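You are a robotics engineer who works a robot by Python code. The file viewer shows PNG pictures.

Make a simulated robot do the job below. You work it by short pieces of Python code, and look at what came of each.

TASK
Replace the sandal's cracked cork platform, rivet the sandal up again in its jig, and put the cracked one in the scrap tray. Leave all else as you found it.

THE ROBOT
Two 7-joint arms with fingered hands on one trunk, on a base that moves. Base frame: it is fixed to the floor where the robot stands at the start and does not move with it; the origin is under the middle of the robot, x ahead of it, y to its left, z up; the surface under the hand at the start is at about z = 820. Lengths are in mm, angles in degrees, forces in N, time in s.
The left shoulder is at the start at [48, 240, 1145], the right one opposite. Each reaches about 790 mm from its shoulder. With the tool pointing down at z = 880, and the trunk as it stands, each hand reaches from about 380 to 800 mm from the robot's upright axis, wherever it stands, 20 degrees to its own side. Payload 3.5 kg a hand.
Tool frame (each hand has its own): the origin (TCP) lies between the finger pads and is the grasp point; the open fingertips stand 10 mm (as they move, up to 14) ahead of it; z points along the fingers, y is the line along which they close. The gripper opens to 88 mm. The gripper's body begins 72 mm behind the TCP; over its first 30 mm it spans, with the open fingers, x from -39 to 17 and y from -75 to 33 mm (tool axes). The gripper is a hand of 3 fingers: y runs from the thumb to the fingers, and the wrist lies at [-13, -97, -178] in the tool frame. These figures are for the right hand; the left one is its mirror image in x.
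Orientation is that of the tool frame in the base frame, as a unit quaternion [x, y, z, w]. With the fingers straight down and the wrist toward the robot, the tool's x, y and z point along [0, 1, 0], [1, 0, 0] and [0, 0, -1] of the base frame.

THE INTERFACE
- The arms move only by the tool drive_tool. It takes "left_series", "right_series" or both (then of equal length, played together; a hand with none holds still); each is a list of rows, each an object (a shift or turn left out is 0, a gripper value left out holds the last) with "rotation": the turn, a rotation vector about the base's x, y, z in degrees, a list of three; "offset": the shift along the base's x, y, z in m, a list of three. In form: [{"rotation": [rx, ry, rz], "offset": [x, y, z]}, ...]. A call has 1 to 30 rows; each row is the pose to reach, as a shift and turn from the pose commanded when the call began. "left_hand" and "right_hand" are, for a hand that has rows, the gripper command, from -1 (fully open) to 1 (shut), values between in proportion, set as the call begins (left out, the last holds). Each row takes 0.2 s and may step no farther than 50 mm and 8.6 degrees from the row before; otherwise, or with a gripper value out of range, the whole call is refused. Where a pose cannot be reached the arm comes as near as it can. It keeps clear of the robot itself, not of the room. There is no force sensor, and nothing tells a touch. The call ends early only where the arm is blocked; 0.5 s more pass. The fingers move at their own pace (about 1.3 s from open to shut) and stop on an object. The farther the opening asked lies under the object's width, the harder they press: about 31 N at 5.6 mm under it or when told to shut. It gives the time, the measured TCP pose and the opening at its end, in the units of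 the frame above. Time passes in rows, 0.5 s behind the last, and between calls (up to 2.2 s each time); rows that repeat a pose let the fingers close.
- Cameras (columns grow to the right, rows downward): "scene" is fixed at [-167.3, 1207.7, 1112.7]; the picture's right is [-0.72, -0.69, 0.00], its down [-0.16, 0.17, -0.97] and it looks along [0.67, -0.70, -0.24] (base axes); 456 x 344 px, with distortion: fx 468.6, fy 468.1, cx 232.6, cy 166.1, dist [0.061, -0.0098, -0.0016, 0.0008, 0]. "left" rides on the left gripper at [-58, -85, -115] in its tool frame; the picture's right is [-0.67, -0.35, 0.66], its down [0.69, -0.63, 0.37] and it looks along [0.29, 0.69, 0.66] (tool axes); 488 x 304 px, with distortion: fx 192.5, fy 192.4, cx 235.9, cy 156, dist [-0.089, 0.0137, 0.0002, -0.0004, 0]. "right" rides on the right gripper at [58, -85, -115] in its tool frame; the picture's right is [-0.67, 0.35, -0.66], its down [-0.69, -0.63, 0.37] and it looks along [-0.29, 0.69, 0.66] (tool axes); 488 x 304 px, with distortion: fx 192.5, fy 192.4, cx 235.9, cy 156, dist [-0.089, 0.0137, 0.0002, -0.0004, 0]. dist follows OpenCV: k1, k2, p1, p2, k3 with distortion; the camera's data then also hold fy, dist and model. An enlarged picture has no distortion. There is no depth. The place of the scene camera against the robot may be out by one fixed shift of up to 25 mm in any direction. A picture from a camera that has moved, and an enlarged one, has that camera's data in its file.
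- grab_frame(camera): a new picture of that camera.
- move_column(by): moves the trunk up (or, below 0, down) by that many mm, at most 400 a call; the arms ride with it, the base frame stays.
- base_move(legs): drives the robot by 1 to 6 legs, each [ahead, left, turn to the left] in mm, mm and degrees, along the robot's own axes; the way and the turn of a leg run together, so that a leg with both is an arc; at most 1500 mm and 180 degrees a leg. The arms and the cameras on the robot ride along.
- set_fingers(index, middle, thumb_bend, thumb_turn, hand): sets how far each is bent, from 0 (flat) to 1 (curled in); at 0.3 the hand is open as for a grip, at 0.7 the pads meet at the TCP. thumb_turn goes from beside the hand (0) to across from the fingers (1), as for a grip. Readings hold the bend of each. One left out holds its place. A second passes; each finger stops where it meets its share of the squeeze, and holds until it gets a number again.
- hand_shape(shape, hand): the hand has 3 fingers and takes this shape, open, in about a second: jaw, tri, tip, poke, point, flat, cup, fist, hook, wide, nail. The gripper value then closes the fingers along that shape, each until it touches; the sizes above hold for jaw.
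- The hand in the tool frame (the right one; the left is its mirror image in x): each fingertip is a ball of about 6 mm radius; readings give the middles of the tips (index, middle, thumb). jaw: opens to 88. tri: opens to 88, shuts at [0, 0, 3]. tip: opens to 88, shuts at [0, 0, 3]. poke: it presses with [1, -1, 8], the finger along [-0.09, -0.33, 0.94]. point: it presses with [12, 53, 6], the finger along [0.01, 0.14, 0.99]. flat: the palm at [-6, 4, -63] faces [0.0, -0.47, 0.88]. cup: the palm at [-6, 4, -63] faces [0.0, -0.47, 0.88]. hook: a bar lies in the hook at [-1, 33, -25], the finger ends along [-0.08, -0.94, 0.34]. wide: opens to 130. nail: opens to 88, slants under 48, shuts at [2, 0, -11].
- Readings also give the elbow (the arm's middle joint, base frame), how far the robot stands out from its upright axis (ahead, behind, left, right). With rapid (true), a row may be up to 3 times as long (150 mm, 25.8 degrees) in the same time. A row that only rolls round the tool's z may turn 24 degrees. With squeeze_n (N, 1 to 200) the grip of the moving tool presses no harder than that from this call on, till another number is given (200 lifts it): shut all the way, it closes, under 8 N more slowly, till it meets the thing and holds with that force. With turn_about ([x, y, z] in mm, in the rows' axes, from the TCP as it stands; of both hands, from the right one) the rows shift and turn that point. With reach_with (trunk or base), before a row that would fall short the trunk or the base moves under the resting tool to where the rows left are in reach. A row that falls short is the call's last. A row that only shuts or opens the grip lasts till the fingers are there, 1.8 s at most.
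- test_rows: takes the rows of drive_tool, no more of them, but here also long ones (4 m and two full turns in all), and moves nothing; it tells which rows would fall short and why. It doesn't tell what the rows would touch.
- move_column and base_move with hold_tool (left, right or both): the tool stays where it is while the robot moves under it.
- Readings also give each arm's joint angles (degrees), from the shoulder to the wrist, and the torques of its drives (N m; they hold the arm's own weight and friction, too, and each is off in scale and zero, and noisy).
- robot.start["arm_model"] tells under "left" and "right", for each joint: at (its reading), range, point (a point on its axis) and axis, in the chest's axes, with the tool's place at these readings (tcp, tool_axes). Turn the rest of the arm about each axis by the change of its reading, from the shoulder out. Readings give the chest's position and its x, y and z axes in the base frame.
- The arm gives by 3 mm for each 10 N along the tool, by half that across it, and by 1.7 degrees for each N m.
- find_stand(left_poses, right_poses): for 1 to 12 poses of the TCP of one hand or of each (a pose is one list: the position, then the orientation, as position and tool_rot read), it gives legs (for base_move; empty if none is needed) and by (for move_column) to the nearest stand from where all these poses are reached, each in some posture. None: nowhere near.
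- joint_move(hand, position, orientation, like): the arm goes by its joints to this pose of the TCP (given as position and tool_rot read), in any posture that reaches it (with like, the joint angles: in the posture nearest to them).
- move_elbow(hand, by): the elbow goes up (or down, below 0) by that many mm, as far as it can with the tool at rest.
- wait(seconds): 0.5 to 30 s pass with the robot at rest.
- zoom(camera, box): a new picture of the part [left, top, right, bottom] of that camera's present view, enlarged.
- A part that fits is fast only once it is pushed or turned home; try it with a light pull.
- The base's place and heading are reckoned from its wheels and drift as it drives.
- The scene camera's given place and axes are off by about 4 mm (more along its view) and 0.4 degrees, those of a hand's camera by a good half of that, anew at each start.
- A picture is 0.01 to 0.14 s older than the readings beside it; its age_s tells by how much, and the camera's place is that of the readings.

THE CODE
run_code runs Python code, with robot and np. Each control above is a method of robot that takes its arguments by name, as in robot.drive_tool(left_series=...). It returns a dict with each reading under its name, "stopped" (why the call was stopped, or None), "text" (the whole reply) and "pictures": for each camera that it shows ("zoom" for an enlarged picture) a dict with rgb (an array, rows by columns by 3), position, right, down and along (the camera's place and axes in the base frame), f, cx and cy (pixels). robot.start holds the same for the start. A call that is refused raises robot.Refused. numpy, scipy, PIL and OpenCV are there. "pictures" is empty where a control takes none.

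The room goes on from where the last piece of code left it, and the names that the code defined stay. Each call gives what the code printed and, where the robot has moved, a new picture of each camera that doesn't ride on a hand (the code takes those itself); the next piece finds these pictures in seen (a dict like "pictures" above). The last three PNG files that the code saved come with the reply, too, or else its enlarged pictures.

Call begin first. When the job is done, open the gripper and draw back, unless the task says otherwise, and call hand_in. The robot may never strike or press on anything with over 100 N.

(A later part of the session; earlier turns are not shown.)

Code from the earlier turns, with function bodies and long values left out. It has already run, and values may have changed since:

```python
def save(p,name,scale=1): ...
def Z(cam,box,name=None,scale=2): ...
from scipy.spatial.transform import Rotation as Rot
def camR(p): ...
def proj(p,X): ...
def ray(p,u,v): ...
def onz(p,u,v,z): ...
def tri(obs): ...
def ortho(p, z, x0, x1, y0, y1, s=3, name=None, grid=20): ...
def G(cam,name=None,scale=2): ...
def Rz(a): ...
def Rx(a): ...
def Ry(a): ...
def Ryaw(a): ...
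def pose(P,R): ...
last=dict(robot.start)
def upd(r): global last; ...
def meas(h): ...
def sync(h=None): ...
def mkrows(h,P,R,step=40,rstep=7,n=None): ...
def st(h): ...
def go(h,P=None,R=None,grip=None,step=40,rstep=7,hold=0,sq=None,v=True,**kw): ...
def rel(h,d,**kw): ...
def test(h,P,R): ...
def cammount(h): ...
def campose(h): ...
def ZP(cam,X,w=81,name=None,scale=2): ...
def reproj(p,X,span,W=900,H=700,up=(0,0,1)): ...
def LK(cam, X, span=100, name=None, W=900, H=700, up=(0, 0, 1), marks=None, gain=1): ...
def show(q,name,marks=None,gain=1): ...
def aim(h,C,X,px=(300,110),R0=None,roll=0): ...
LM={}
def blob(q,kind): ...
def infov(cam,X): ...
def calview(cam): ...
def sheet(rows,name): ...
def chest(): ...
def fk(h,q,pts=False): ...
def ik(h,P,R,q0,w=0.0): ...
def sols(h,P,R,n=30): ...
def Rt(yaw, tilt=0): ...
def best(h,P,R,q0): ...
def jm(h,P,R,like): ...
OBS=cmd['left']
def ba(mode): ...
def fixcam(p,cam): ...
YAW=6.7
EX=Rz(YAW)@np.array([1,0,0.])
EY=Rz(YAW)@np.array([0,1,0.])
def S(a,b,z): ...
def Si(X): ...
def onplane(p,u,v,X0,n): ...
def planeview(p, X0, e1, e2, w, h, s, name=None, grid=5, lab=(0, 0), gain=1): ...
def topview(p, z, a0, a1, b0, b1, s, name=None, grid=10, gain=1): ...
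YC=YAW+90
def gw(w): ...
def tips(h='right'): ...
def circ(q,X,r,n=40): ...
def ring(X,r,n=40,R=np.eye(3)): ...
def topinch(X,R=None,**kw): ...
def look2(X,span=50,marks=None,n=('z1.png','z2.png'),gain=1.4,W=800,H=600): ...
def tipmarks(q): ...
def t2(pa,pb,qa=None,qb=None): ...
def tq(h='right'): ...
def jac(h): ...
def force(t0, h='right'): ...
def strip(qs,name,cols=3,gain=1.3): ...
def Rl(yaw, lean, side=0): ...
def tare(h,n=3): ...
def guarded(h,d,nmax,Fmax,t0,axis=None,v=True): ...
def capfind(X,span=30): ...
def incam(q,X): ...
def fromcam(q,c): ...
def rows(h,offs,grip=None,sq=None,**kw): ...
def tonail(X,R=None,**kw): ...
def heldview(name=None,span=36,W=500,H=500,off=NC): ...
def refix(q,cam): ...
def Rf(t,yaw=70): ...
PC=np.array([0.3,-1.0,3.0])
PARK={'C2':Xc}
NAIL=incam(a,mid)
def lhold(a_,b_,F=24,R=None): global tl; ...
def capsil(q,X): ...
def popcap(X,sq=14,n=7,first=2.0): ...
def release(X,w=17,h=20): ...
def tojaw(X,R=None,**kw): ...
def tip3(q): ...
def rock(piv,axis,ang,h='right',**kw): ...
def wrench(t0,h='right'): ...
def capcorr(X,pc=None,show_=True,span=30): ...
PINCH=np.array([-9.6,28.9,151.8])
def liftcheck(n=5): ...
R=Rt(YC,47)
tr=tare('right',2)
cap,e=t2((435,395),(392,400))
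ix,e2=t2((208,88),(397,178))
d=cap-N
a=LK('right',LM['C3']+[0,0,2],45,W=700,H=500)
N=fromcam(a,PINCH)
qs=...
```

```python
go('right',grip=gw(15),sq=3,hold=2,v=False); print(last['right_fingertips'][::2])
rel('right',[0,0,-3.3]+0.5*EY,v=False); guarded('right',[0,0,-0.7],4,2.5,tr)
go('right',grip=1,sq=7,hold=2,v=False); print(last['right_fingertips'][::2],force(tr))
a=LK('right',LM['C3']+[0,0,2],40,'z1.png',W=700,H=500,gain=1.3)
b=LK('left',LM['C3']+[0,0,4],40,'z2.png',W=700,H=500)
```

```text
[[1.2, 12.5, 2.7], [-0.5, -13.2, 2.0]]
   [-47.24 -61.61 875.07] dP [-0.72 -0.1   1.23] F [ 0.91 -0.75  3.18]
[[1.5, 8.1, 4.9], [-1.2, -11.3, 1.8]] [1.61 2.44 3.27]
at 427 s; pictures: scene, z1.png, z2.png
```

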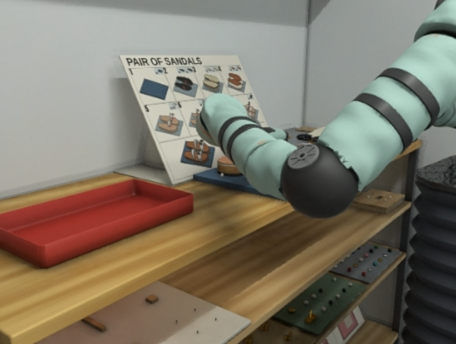

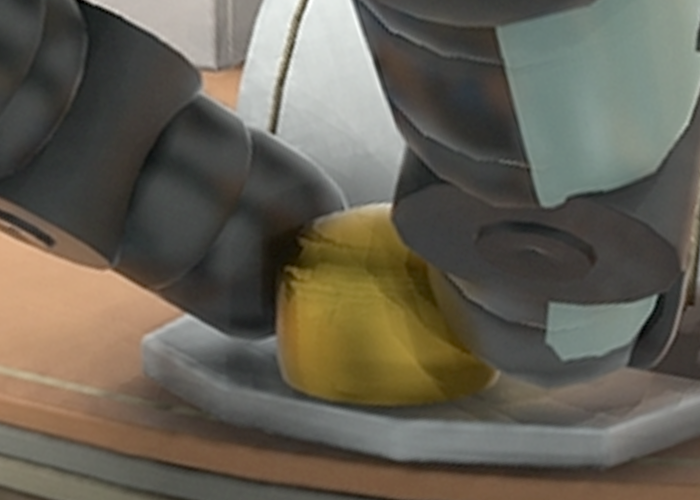

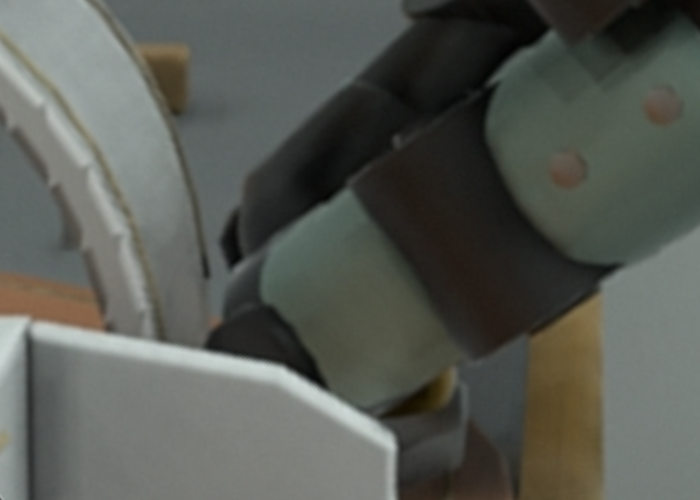

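```python
qs=[]
for dz in(2.5,2):
    rel('right',[0,0,dz],v=False,hold=1); print(last['right_fingertips'][::2],force(tr))
    qs+=[LK('right',LM['C3']+[0,0,4],36,W=500,H=400),LK('left',LM['C3']+[0,0,4],36,W=500,H=400)]
strip(qs[::2]+qs[1::2],'s.png',2)
```

```text
[[1.5, 8.1, 4.9], [0.0, -11.8, 2.4]] [-0.46 -0.67  1.07]
[[1.5, 8.1, 4.9], [0.6, -10.7, 1.9]] [-0.   -0.03  0.27]
at 429 s; pictures: scene, s.png
```

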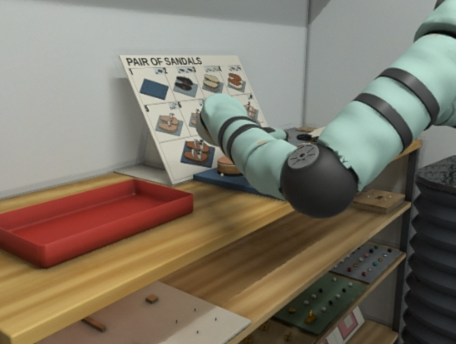

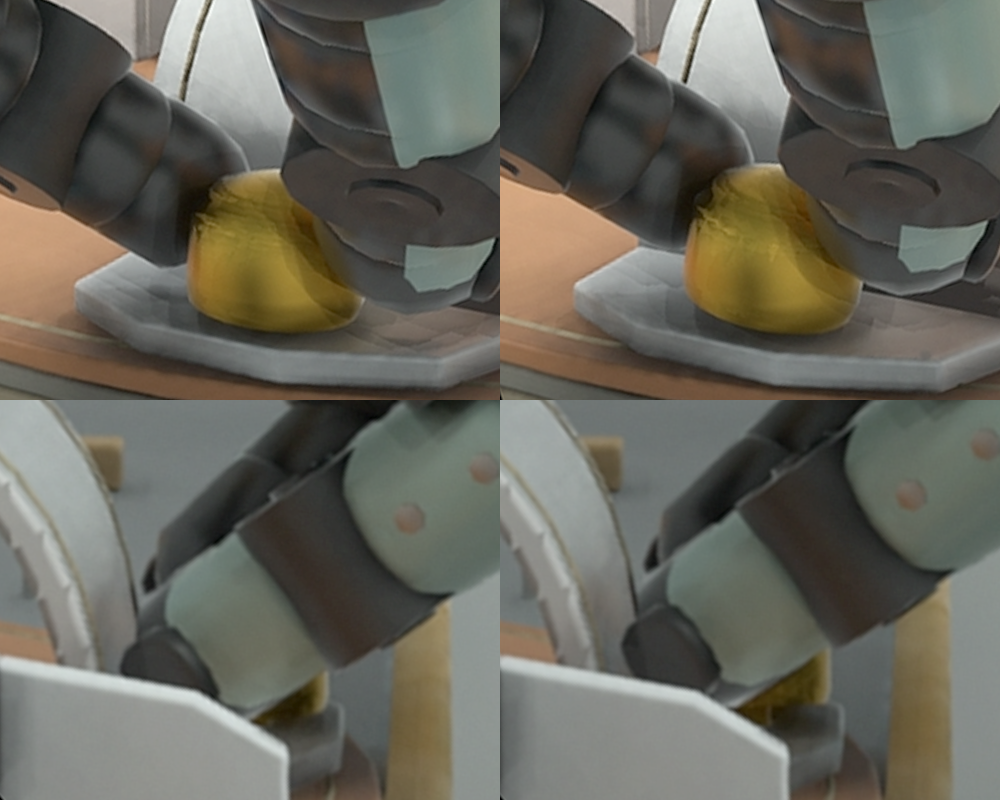

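```python
go('right',grip=gw(18),sq=3,hold=2,v=False); rel('right',[0,0,15],step=5,v=False)
topinch(S(-75,-62,940),v=False); topinch(S(-60,-80,990),Rt(YC,0))
for h,yaw in(('right',YC-180),('left',YC)):
    for X_ in(S(-46,-62,863),S(-44,0,863)):
        print(h,X_.round())
        for o in sols(h,X_,Ryaw(yaw),16)[:4]: print('  ',round(o[0]),o[1].round(),o[2].round())
```

```text
right P=[381.1 300.4 991.6] dP=[-0.77 -0.88 -1.4 ] dR=[-0.24  0.1  -0.05] w=19.7
right [393. 320. 863.]
   29 [ 103.    6.  -98.   80. -132.  128.  -48.] [ 357.  153. 1159.]
   28 [ 105.    5. -100.   80. -128.  125.  -47.] [ 356.  156. 1166.]
   27 [ 109.    4. -104.   80. -119.  118.  -43.] [ 352.  166. 1184.]
right [388. 382. 863.]
   16 [ 102.   -7.  -94.   63. -139.  136.  -59.] [ 329.  207. 1136.]
   16 [ 104.   -7.  -96.   63. -133.  132.  -56.] [ 328.  211. 1144.]
   16 [ 106.   -7.  -98.   63. -129.  129.  -55.] [ 327.  213. 1150.]
   7 [  93.   -7.  -83.   63.  144. -157. -121.] [ 329.  197. 1097.]
left [393. 320. 863.]
   40 [ 102.   18. -100.   91. -124.  123.  -35.] [ 372.  477. 1171.]
   34 [  99.   18.  -97.   91. -130.  129.  -38.] [ 373.  484. 1157.]
   8 [  87.   19.  -83.   91.  151. -156. -105.] [ 367.  502. 1100.]
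left [388. 382. 863.]
   29 [  95.   30.  -97.  103. -135.  129.  -37.] [ 373.  546. 1157.]
   23 [  91.   30.  -92.  103.  141. -138. -118.] [ 371.  554. 1136.]
at 434 s; pictures: scene
```

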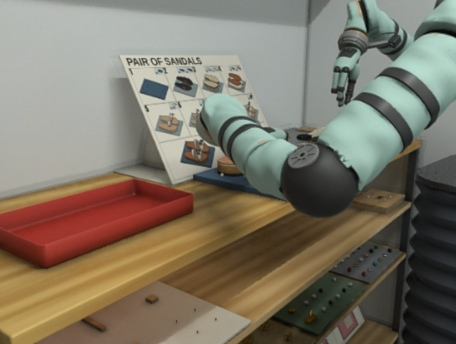

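```python
rel('left',[0,0,25],step=8); rel('left',[0,30,50])
OBS3=(OBS[0]+[-40,50,10],OBS[1]); go('left',*OBS3)
go('right',(430,250,1100),Ryaw(40))
q0=np.array(last['right_joint angles'])
Pt,Rtt=np.array([430,280,1080.]),Ryaw(-20)
q1,e=best('right',Pt,Rtt,np.array([130,33,-110,110,-115,70,-80.])); print(q0,q1,e)
for s in np.linspace(0,1,7):
    p,r,J=fk('right',q0+(q1-q0)*s,True); print(p.round(),J[3].round(),J[5].round())
jm('right',Pt,Rtt,q1)
upd(robot.hand_shape(shape='nail',hand='right'))
YN=YC-180
print(test('right',S(-46,-62,930),Ryaw(YN)))
```

```text
left P=[411.5 468.2 883.1] dP=[ 0.48 -1.27 -0.03] dR=[-0.14  0.16  0.08] w=0.1
left P=[412.2 499.1 934.6] dP=[ 1.18 -0.37  1.47] dR=[-0.14  0.05  0.1 ] w=0.1
left P=[461.4 585.7 945. ] dP=[ 0.63 -0.67 -0.29] dR=[-0.43  0.04 -0.03] w=0.1
right P=[ 429.4  248.8 1098.8] dP=[-0.6 -1.2 -1.2] dR=[ 0.1  -0.05  0.1 ] w=19.7
[ 91.7  54.2 -51.3 122.2 107.  -96.5  78.6] [ 134.49   38.48  -97.89  113.03 -120.84   98.52  -90.5 ] 0.0056845830490766065
[ 427.  248. 1101.] [ 336.  -99. 1197.] [ 361.  175. 1279.]
[ 477.  331. 1175.] [ 343.  -77. 1223.] [ 355.  205. 1277.]
[ 448.  409. 1256.] [ 346.  -54. 1250.] [ 349.  232. 1274.]
[ 353.  459. 1262.] [ 344.  -31. 1278.] [ 343.  256. 1270.]
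[ 288.  449. 1172.] [ 337.   -9. 1305.] [ 338.  276. 1265.]
[ 328.  375. 1076.] [ 325.   13. 1333.] [ 335.  291. 1261.]
[ 430.  280. 1080.] [ 309.   34. 1359.] [ 335.  301. 1258.]
None right P=[ 429.1  279.  1079.4] dP=[-0.9 -1.  -0.6] dR=[-0.04  0.25 -0.2 ] w=19.7 [136.1, 39.3, -98.7, 113.9, -119.1, 97.5, -90.0]
every row is in reach
right fingertips at the last pose, as now bent (base frame): [[399.0, 274.0, 927.0], [385.0, 322.0, 970.0], [388.0, 369.0, 929.0]]
at 446 s; pictures: scene
```

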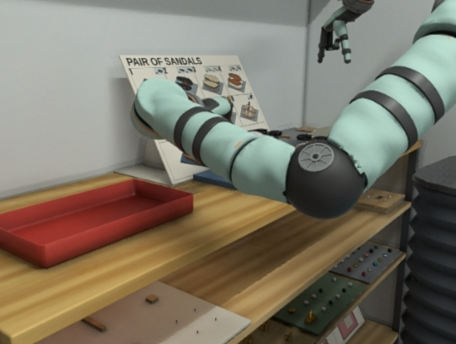

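```python
tonail(S(-46,-62,980),Rt(YN,3),grip=gw(16),sq=20)
tonail(S(-46,-62,925)); print(last['right_joint angles'],last['right_elbow'],last['right_fingertips']); tr=tare('right',2)
guarded('right',[0,0,-7],5,2,tr)
a=LK('right',LM['C3']+[0,0,8],60,W=800,H=700); N=fromcam(a,NAIL); print(Si(N)); show(a,'z1.png',[N,capsil(a,N*[1,1,0]+[0,0,872])],1.3)
b=LK('left',LM['C3']+[0,0,10],70,'z2.png',W=700,H=600)
```

```text
right P=[392.5 317.  968.3] dP=[ 0.59 -1.57 -0.39] dR=[-0.05 -0.1  -0.05] w=16.2
right P=[393.1 316.6 913. ] dP=[ 1.19 -1.97 -0.69] dR=[-0.06 -0.1   0.06] w=16.2
[117.6, 9.0, -103.1, 88.5, -113.8, 117.3, -39.3] [346.7, 159.1, 1233.6] [[1.6, 13.9, -11.7], [-7.5, -3.0, -38.6], [2.2, -15.1, -10.9]]
   [-47.71 -63.   906.69] dP [ 0.59  0.03 -0.89] F [-0.06 -0.08 -0.41]
   [-47.71 -63.   899.69] dP [ 1.09 -1.17 -0.29] F [-0.17 -0.39  0.13]
   [-47.71 -63.   892.69] dP [0.39 1.33 0.21] F [ 0.19 -0.41  0.41]
   [-47.71 -63.   885.69] dP [-1.01 -0.27 -0.49] F [ 0.07 -0.07  0.36]
   [-47.71 -63.   878.69] dP [-1.01 -0.27 -0.69] F [-0.02  0.07 -0.04]
[-46.33 -62.01 890.52]
at 455 s; pictures: scene, z1.png, z2.png
```

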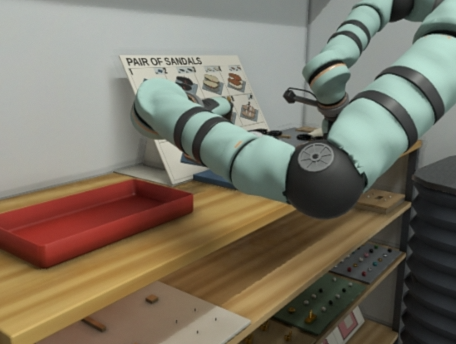

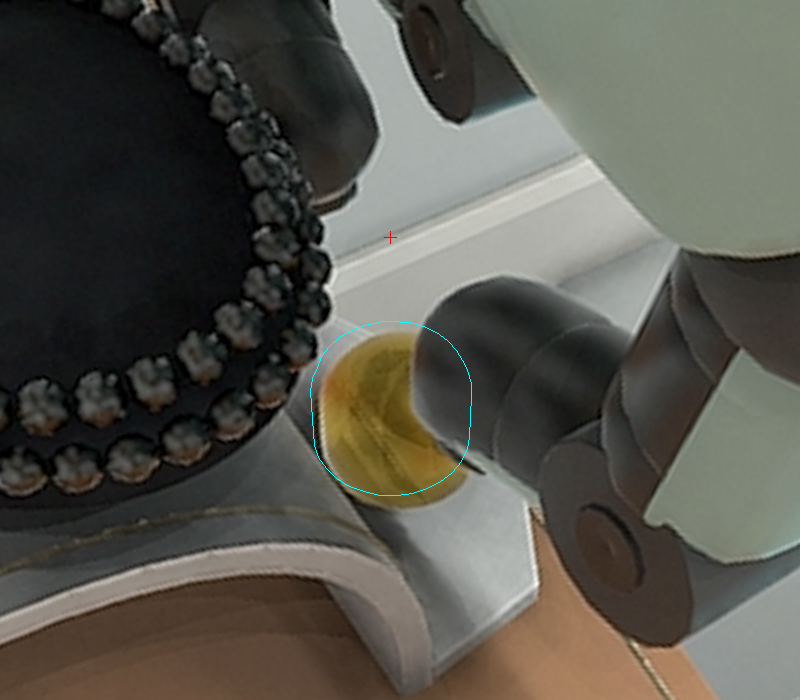

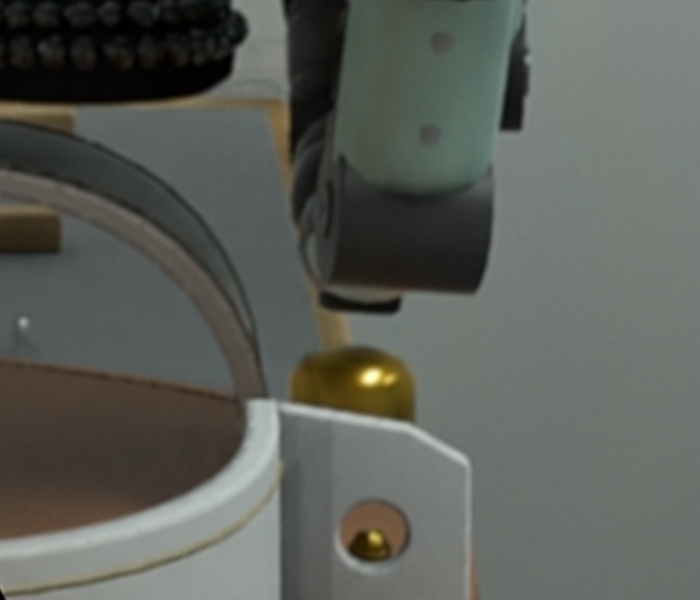

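```python
def pxcorr(a,X,du,dv):
    u0=proj(a,X); return onz(a,u0[0]+du,u0[1]+dv,X[2])-X
d=pxcorr(a,N*[1,1,0]+[0,0,872],10,12); print(d@EX,d@EY)
rel('right',d+[0,0,-10],step=5,v=False); guarded('right',[0,0,-1.2],8,2,tr)
a=LK('right',LM['C3']+[0,0,3],45,W=700,H=600); N=fromcam(a,NAIL); print(Si(N)); show(a,'z1.png',[N,capsil(a,N-[0,0,2.5])],1.3)
```

```text
-0.06857855753741456 1.430274152046239
   [-47.78 -61.57 867.49] dP [ 0.33 -1.18 -0.69] F [0.12 0.15 0.33]
   [-47.78 -61.57 866.29] dP [-0.57  0.42  0.31] F [ 0.37 -0.31  0.37]
   [-47.78 -61.57 865.09] dP [-1.37  1.42 -0.89] F [ 0.4  -0.25  0.47]
   [-47.78 -61.57 863.89] dP [-1.77  1.22 -0.19] F [-0.13 -0.05  0.86]
   [-47.78 -61.57 862.69] dP [ 0.13 -0.18  0.21] F [ 0.18 -0.1  -0.01]
   [-47.78 -61.57 861.49] dP [-0.27 -0.38  1.01] F [0.46 0.22 3.75]
[-46.71 -61.13 875.4 ]
at 458 s; pictures: scene, z1.png
```

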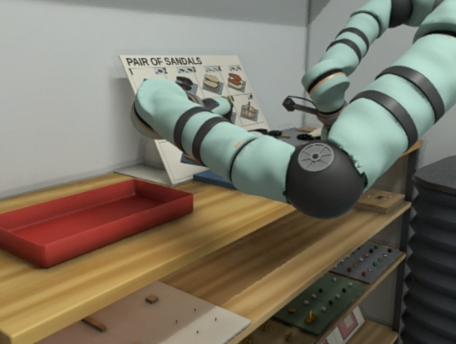

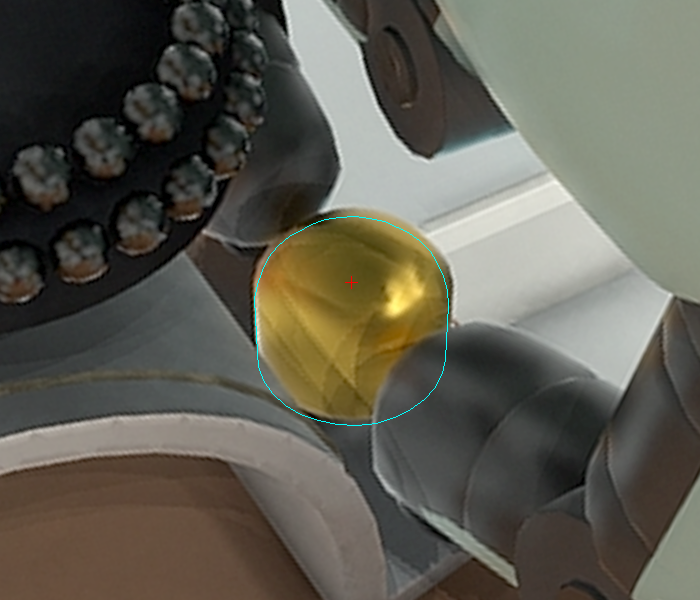

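```python
d=pxcorr(a,N-[0,0,2.5],2,-7); rel('right',d+[0,0,1.5],v=False); rel('right',[0,0,-1.0],v=False); print(force(tr))
go('right',grip=1,sq=6,hold=2,v=False); print(last['right_fingertips'][::2],force(tr))
qs=[LK('right',LM['C3']+[0,0,4],36,W=400,H=400),LK('left',LM['C3']+[0,0,4],40,W=400,H=400)]
for dz in(2.5,2):
    rel('right',[0,0,dz],v=False); print(last['right_fingertips'][::2],force(tr))
    qs+=[LK('right',LM['C3']+[0,0,4],36,W=400,H=400),LK('left',LM['C3']+[0,0,4],40,W=400,H=400)]
strip(qs[::2]+qs[1::2],'s.png',3)
```

```text
[0.55 0.13 1.93]
[[2.7, 9.7, -10.7], [2.0, -11.7, -11.6]] [ 0.11 -0.88  0.18]
[[2.0, 9.4, -9.8], [2.1, -10.5, -12.8]] [ 0.3  -0.69 -0.1 ]
[[3.5, 8.6, -9.9], [1.8, -11.6, -11.5]] [ 0.12 -1.24 -0.81]
at 461 s; pictures: scene, s.png
```

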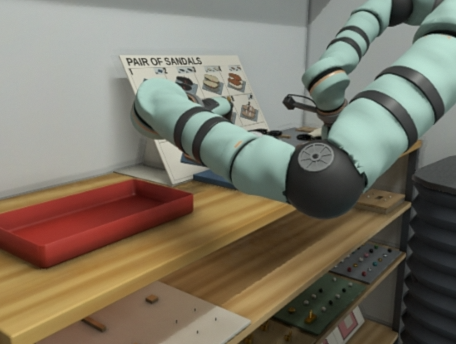

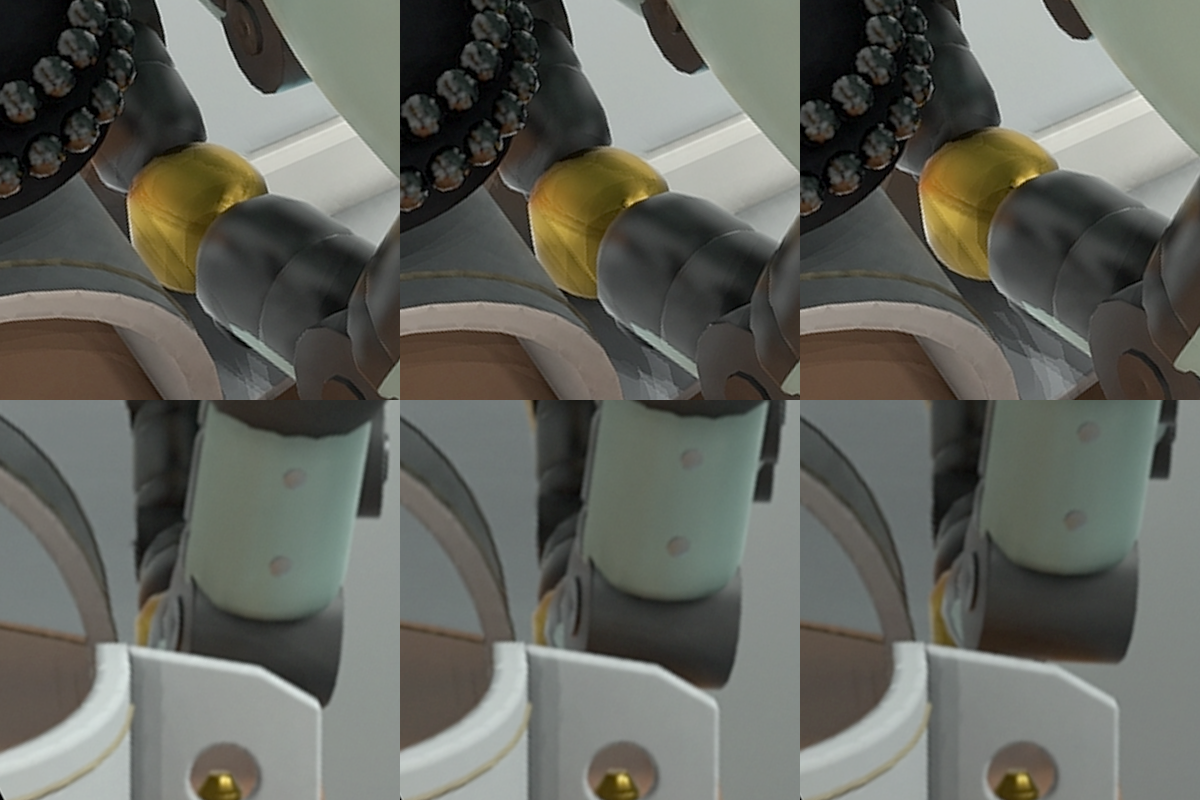

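```python
qs=[heldview(W=400,H=400)]
for dz in(2,2,3):
    rel('right',[0,0,dz],v=False); print(last['right_fingertips'][::2],force(tr)); qs.append(heldview(W=400,H=400))
strip(qs,'s.png',4)
```

```text
[[3.5, 8.6, -9.9], [1.8, -11.6, -11.5]] [ 0.13  0.06 -0.04]
[[3.5, 8.6, -9.9], [1.8, -11.6, -11.5]] [ 0.27 -0.12  0.05]
[[3.5, 8.6, -9.9], [1.8, -11.6, -11.5]] [ 0.3   0.07 -0.04]
at 463 s; pictures: scene, s.png
```

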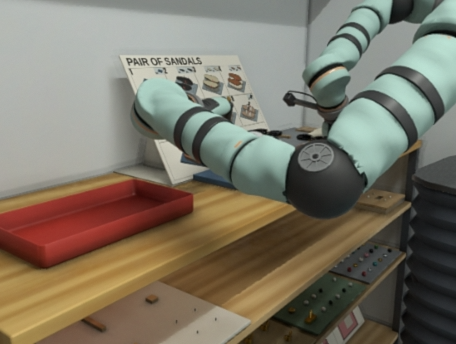

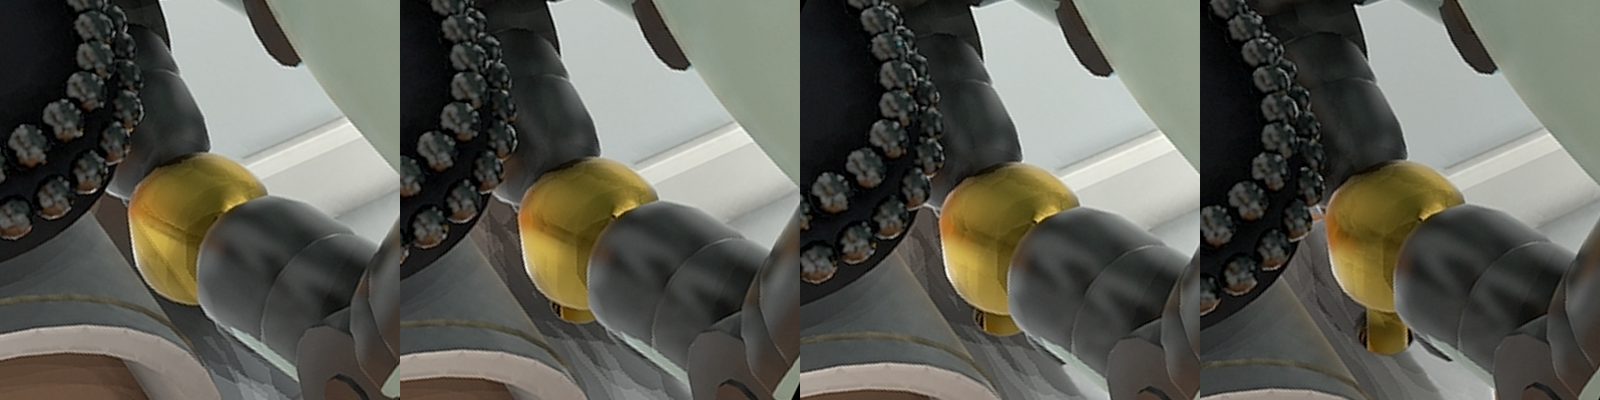

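```python
rel('right',[0,0,14],step=7,v=False); rel('right',[0,0,45],step=25,v=False)
PK3=np.array([485,150,0.])
tonail([450,290,950],Rz(30)@Rt(YN,3)); RP3=Rz(70)@Rt(YN,3)
print(test('right',PK3+[0,0,825],RP3))
tonail(PK3+[0,0,930],RP3); tonail(PK3+[0,0,846],step=30); tm=tare('right',2); print(last['right_joint angles'],last['right_elbow'])
guarded('right',[0,0,-4],2,2,tm); guarded('right',[0,0,-1],8,1.8,tm)
q=release(PK3+[0,0,833])
```

```text
right P=[448.7 288.2 938.5] dP=[-0.53  0.02 -0.19] dR=[-0.24 -0.1   0.16] w=7.3
every row is in reach
right fingertips at the last pose, as now bent (base frame): [[494.0, 150.0, 835.0], [481.0, 141.0, 874.0], [474.0, 154.0, 836.0]]
right P=[486.6 146.9 920. ] dP=[ 1.02 -1.21  1.31] dR=[ 0.19  0.08 -0.02] w=7.3
right P=[485.4 148.5 833.8] dP=[-0.18  0.39 -0.89] dR=[-0.13  0.12 -0.18] w=7.4
[105.3, 46.1, -122.1, 116.3, -159.6, 70.6, -67.6] [354.4, -49.0, 1217.9]
   [  25.43 -243.23  830.69] dP [ 1.52 -0.01 -0.99] F [ 0.54  0.25 -0.72]
   [  25.43 -243.23  826.69] dP [ 1.22  0.59 -1.89] F [ 0.96  0.28 -0.55]
   [  25.43 -243.23  825.69] dP [ 1.32  0.69 -1.39] F [ 0.23 -0.45  2.06]
[[2.2, 9.0, -9.3], [1.6, -11.5, -10.9]]
[[2.2, 15.2, -9.2], [2.4, -14.9, -10.8]]
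at 475 s; pictures: scene, s.png
```

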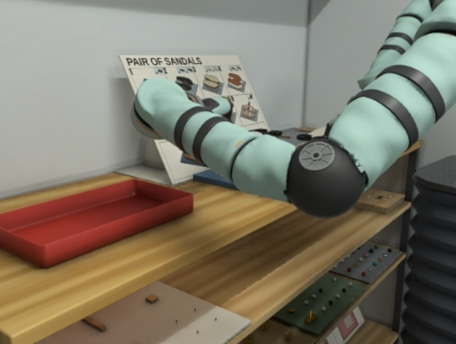

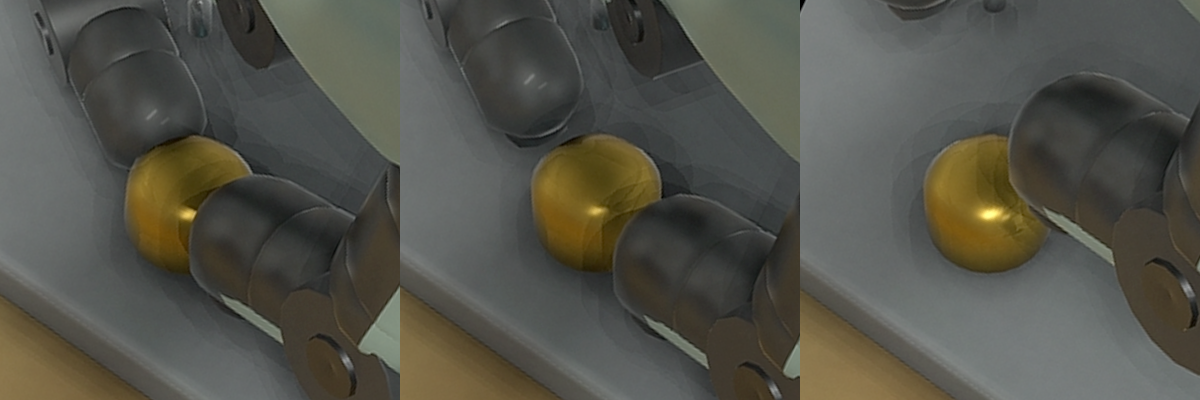

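```python
PARK['C3']=onz(q,189,203,832.5); print(PARK)
rel('right',[0,0,110],v=False); upd(robot.hand_shape(shape='jaw',hand='right'))
go('right',S(40,-10,1000),Ryaw(YAW))
A=LK('right',S(0,20,875),150)
topview(A['src'],886.5,-70,70,-30,90,7,'z1.png',gain=1.2)
b=LK('left',S(0,30,875),130,'z2.png')
def Rb(t): return Rot.from_rotvec(-EX*t,degrees=True).as_matrix()@Ryaw(YAW)  # t>0 leans toward the heel
print(last['right_joint angles'])
print(test('right',S(0,28,878),Rb(45)))
for X_,t in((S(0,28,878),45),(np.array([565,122,850]),-45),(np.array([565,122,850]),0)):
    q_,e=best('right',X_,Rb(t),np.array(last['right_joint angles'])); J=fk('right',q_,True)[2]; print(t,'wr',J[5].round(),'el',J[3].round(),q_.round(),round(e))
```

```text
{'C2': array([493.94,  43.63, 832.21]), 'C4': array([544.99,  42.88, 832.3 ]), 'C1': array([488.36,  97.81, 832.3 ]), 'C3': array([485.77, 150.79, 832.5 ])}
right P=[472.6 382.9 999.5] dP=[-0.24  1.46 -0.5 ] dR=[ 0.07  0.25 -0.05] w=80.8
[128.5, 23.3, -104.3, 98.1, -122.1, 71.1, -97.2]
right hand would fall short: row 1 (row 1: the arm would meet the robot's body; short by 45.0 mm and 14.0 degrees; no clear posture reaches the last pose from here; it does with the base 71.0 mm ahead and 71.0 to the left; it does with the tool turned by [10.0, 9.0, -7.0] degrees about the base axes; with reach_with the robot looks for a place from which the rows are in reach)
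right fingertips at the last pose, as now bent (base frame): [[477.0, 422.0, 873.0], [480.0, 411.0, 882.0], [379.0, 408.0, 877.0]]
45 wr [ 319.  519. 1013.] el [ 274.  282. 1168.] [ 119.  -22. -116.   54. -131.  110. -138.] 0
-45 wr [484. -23. 967.] el [ 310. -142. 1162.] [  87.   62. -114.   90. -116.  -13.  -87.] 0
0 wr [ 470.   98. 1028.] el [ 334. -107. 1175.] [  92.   56. -103.  101. -149.   53. -109.] 0
at 481 s; pictures: scene, z1.png, z2.png
```

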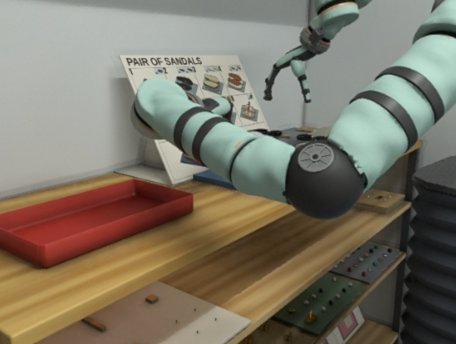

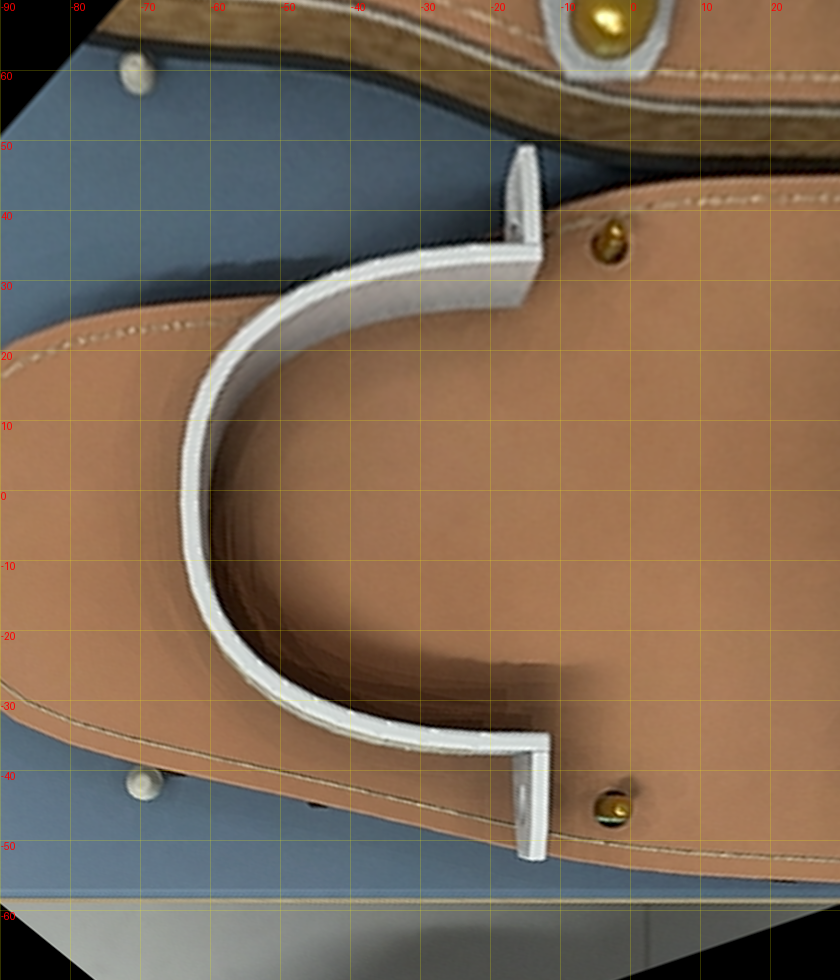

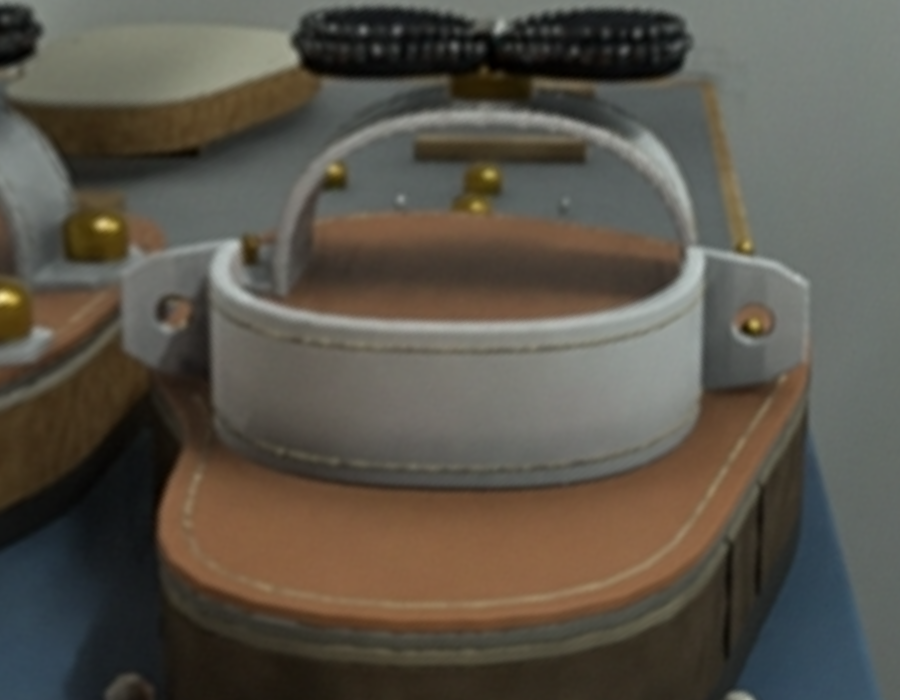

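```python
JW=np.array([-1.5,0.0,2.2])
for t in(25,30,35):
    print(t,test('right',S(-1,28.5,877.3)-Rb(t)@JW,Rb(t)).split('\n')[0])
for yaw in(0,-30,-50):
    R=Rz(yaw)@Rb(-60); X_=np.array([570,115,846.])
    q_,e=best('right',X_,R,np.array(last['right_joint angles'])); J=fk('right',q_,True)[2]; print(yaw,'wr',J[5].round(),'el',J[3].round(),q_.round(),round(e),test('right',X_,R).split('\n')[0])
```

```text
25 every row is in reach
30 right hand would fall short: row 1 (row 1: the arm would meet the robot's body; short by 10.0 mm and 2.0 degrees; another posture of the arm reaches the last pose; with reach_with the robot looks for a place from which the rows are in reach)
35 right hand would fall short: row 1 (row 1: the arm would meet the robot's body; short by 28.0 mm and 7.0 degrees; another posture of the arm reaches the last pose; with reach_with the robot looks for a place from which the rows are in reach)
0 wr [492. -56. 924.] el [ 307. -143. 1125.] [  79.   60. -110.   79. -120.  -33.  -67.] 0 every row is in reach
-30 wr [418.   6. 924.] el [ 155. -108.  900.] [  20.   34.  -18.  100. -156.   38. -117.] 0 right hand would fall short: row 1 (row 1: joint 5 at its end (1 is at the shoulder); short by 177.0 mm and 36.0 degrees; another posture of the arm reaches the last pose; with reach_with the robot looks for a place from which the rows are in reach)
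-50 wr [383.  44. 882.] el [114. 143. 863.] [  16.  -20.   25.  102. -164.   47. -172.] 44 right hand would fall short: row 1 (row 1: joint 5 at its end (1 is at the shoulder); short by 185.0 mm and 44.0 degrees; another posture of the arm reaches the last pose; with reach_with the robot looks for a place from which the rows are in reach)
at 485 s; pictures: scene
```

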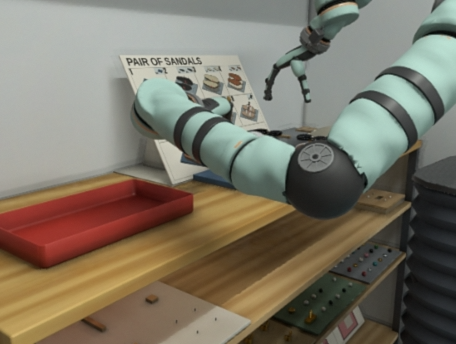

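```python
JC=JW
tojaw(S(-1,45,935),Rb(25),grip=-1); tojaw(S(-1,35,897),step=15); tr=tare('right',2)
print(last['right_fingertips'],last['right_joint angles'])
tojaw(S(-1,29,884),step=7,v=False); print(force(tr)); tojaw(S(-1,28.5,877.5),step=4,v=False); print(force(tr),[Si(t) for t in tips()])
a=LK('right',S(0,28,878),130,'z1.png',marks=None,gain=1.3); b=LK('left',S(0,28,880),130,'z2.png',gain=1.3)
```

```text
right P=[425.1 434.7 938.1] dP=[-0.33  1.14  1.74] dR=[ 0.11  0.14 -0.08] w=80.8
right P=[426.5 424.  898.9] dP=[-0.1   0.38  0.54] dR=[ 0.11  0.14 -0.08] w=80.8
[[4.6, 48.6, 2.4], [-10.5, 50.2, 3.9], [-0.2, -50.7, 0.3]] [109.7, -4.0, -95.5, 75.7, -152.0, 112.5, -126.1]
[0.21 0.1  0.02]
[-0.42 -0.01  1.1 ] [array([ 48.93,  33.82, 873.26]), array([ 50.14,  20.54, 878.86]), array([-50.36,  30.36, 877.44])]
at 496 s; pictures: scene, z1.png, z2.png
```

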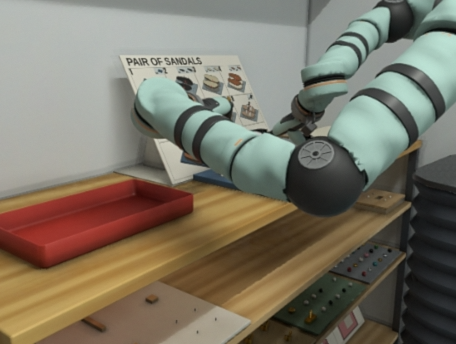

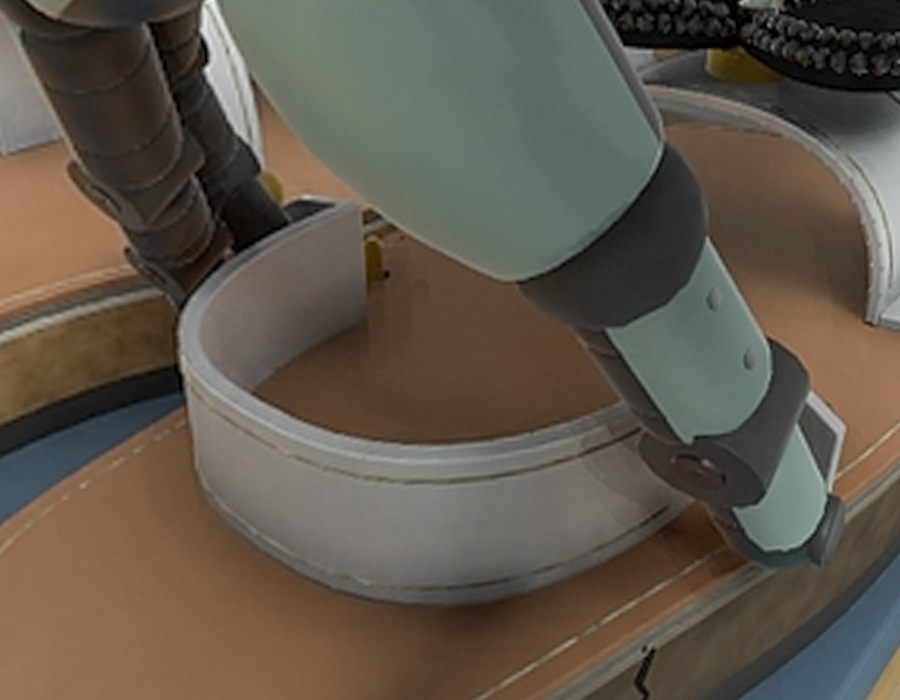

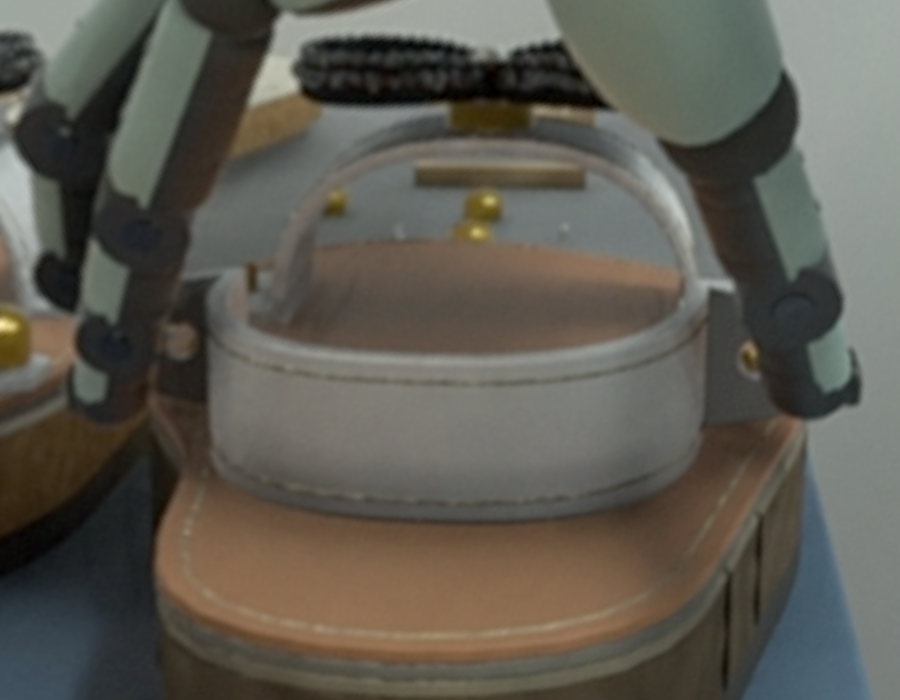

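```python
rel('right',[0,0,2.7],v=False)
go('right',grip=1,sq=3,hold=3,v=False); print(last['right_fingertips'],force(tr),[Si(t) for t in tips()])
a=LK('right',S(0,28,878),120,'z1.png',marks=None,gain=1.3,W=800,H=600); b=LK('left',S(0,28,882),120,'z2.png',gain=1.3,W=900,H=500)
```

```text
[[5.9, 40.0, 3.3], [-8.7, 42.2, 2.6], [0.4, -39.0, 3.1]] [-0.14 -0.39  0.52] [array([ 39.17,  35.06, 876.12]), array([ 41.38,  22.11, 882.89]), array([-39.83,  30.17, 878.82])]
at 500 s; pictures: scene, z1.png, z2.png
```

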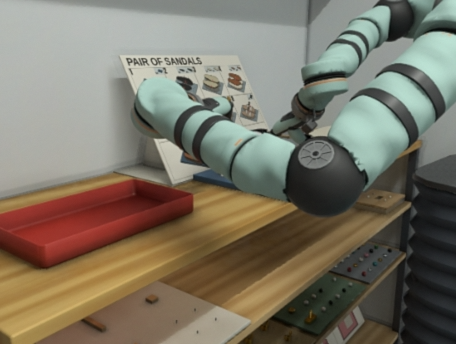

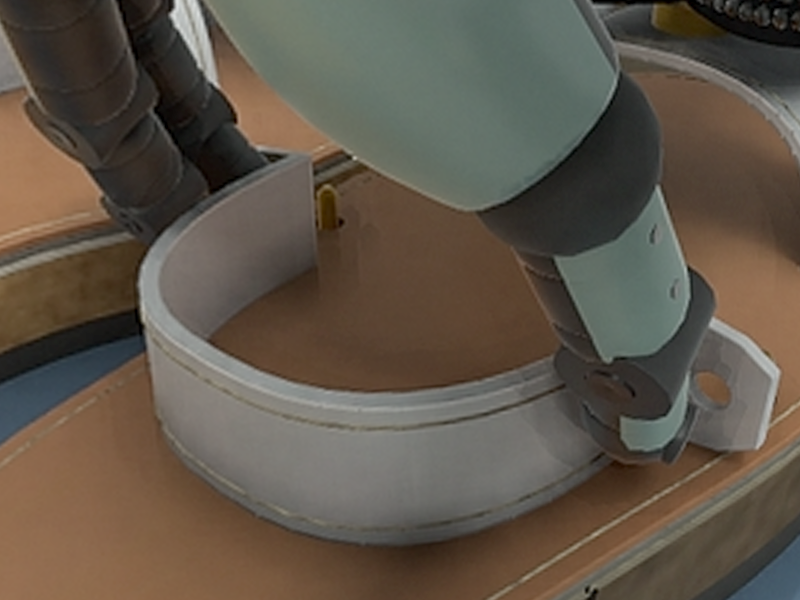

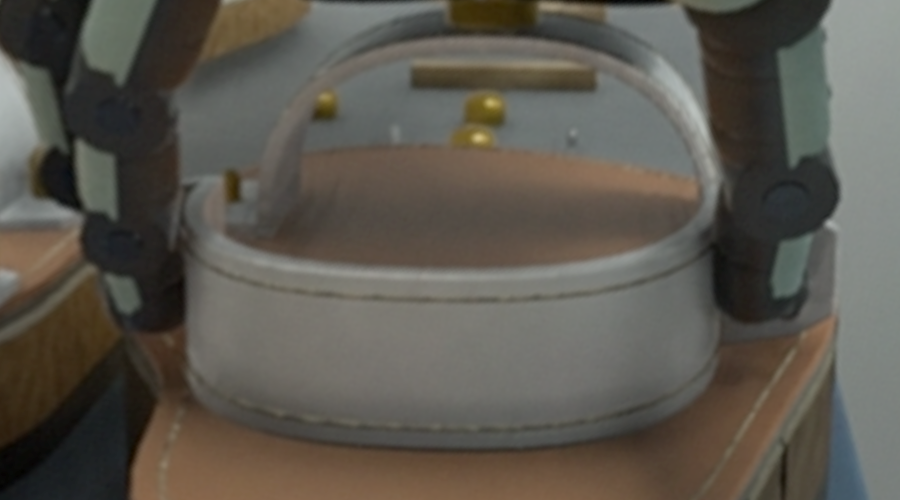

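```python
rel('right',[0,0,5],grip=1,sq=4,step=3,v=False); qs=[LK('left',S(0,28,885),130,W=600,H=400)]
rel('right',[0,0,12],step=6,hold=3,v=False); qs.append(LK('left',S(0,28,890),130,W=600,H=400)); print(last['right_fingertips'])
strip(qs,'s.png',2)
```

```text
[[4.9, 39.6, 2.9], [-9.5, 41.6, 2.6], [0.7, -39.3, 2.1]]
at 502 s; pictures: scene, s.png
```

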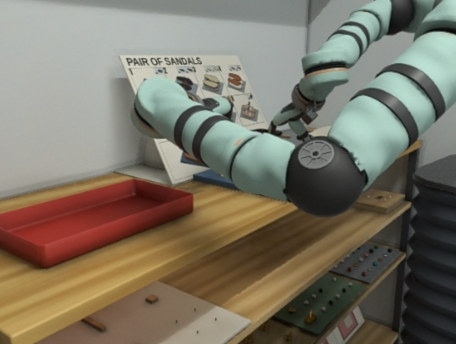

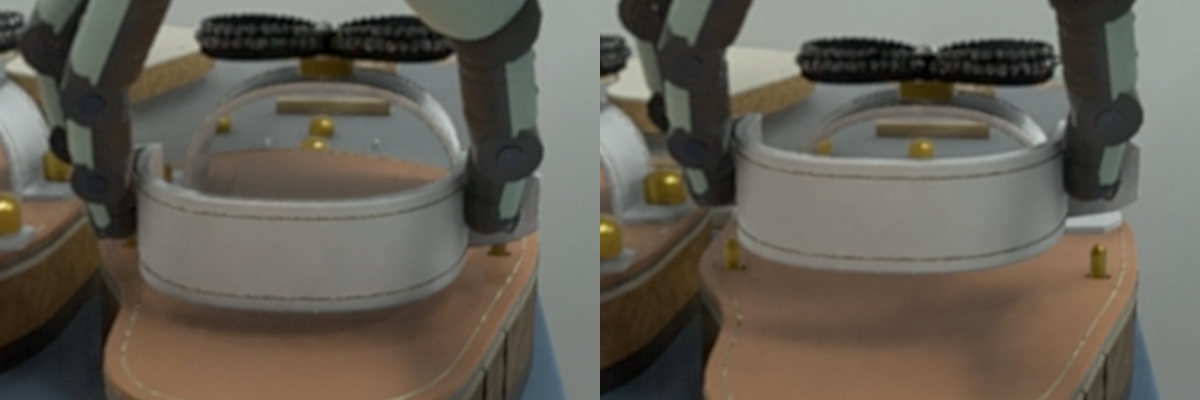

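```python
rel('right',[0,0,65],step=25,v=False)
tojaw([470,300,965],Rb(5),step=30)
tojaw([540,160,930],Rb(-20),step=30)
ST1=np.array([572,153,0.])
print(test('right',ST1+[0,0,880]-Rb(-63)@JC,Rb(-63)))
tojaw(ST1+[0,0,880],Rb(-63),rstep=5); print(last['right_joint angles'],last['right_elbow'],last['right_fingertips'])
tojaw(ST1+[0,0,858],step=12); tm=tare('right',2)
a=LK('right',ST1+[0,0,860],150,'z1.png',gain=1.3); b=LK('left',ST1+[0,0,865],160,'z2.png',gain=1.3)
```

```text
right P=[470.  301.7 965. ] dP=[ 0.2   0.03 -2.06] dR=[ 0.13 -0.02  0.12] w=64.7
right P=[540.7 160.2 932.3] dP=[ 0.78 -0.45 -0.28] dR=[-0.   -0.29  0.08] w=64.4
every row is in reach
right fingertips at the last pose, as now bent (base frame): [[611.0, 161.0, 885.0], [614.0, 155.0, 872.0], [534.0, 149.0, 881.0]]
right P=[571.5 151.6 882.9] dP=[-0.65 -0.13  0.56] dR=[ 0.12  0.06 -0.11] w=63.9
[85.1, 59.9, -112.8, 85.7, -110.7, -30.4, -72.6] [313.7, -137.8, 1149.5] [[4.9, 39.6, 2.9], [-9.5, 41.6, 2.6], [0.2, -37.9, 1.7]]
right P=[571.9 151.3 860.6] dP=[-0.25 -0.43  0.26] dR=[ 0.08 -0.04 -0.27] w=63.9
at 510 s; pictures: scene, z1.png, z2.png
```

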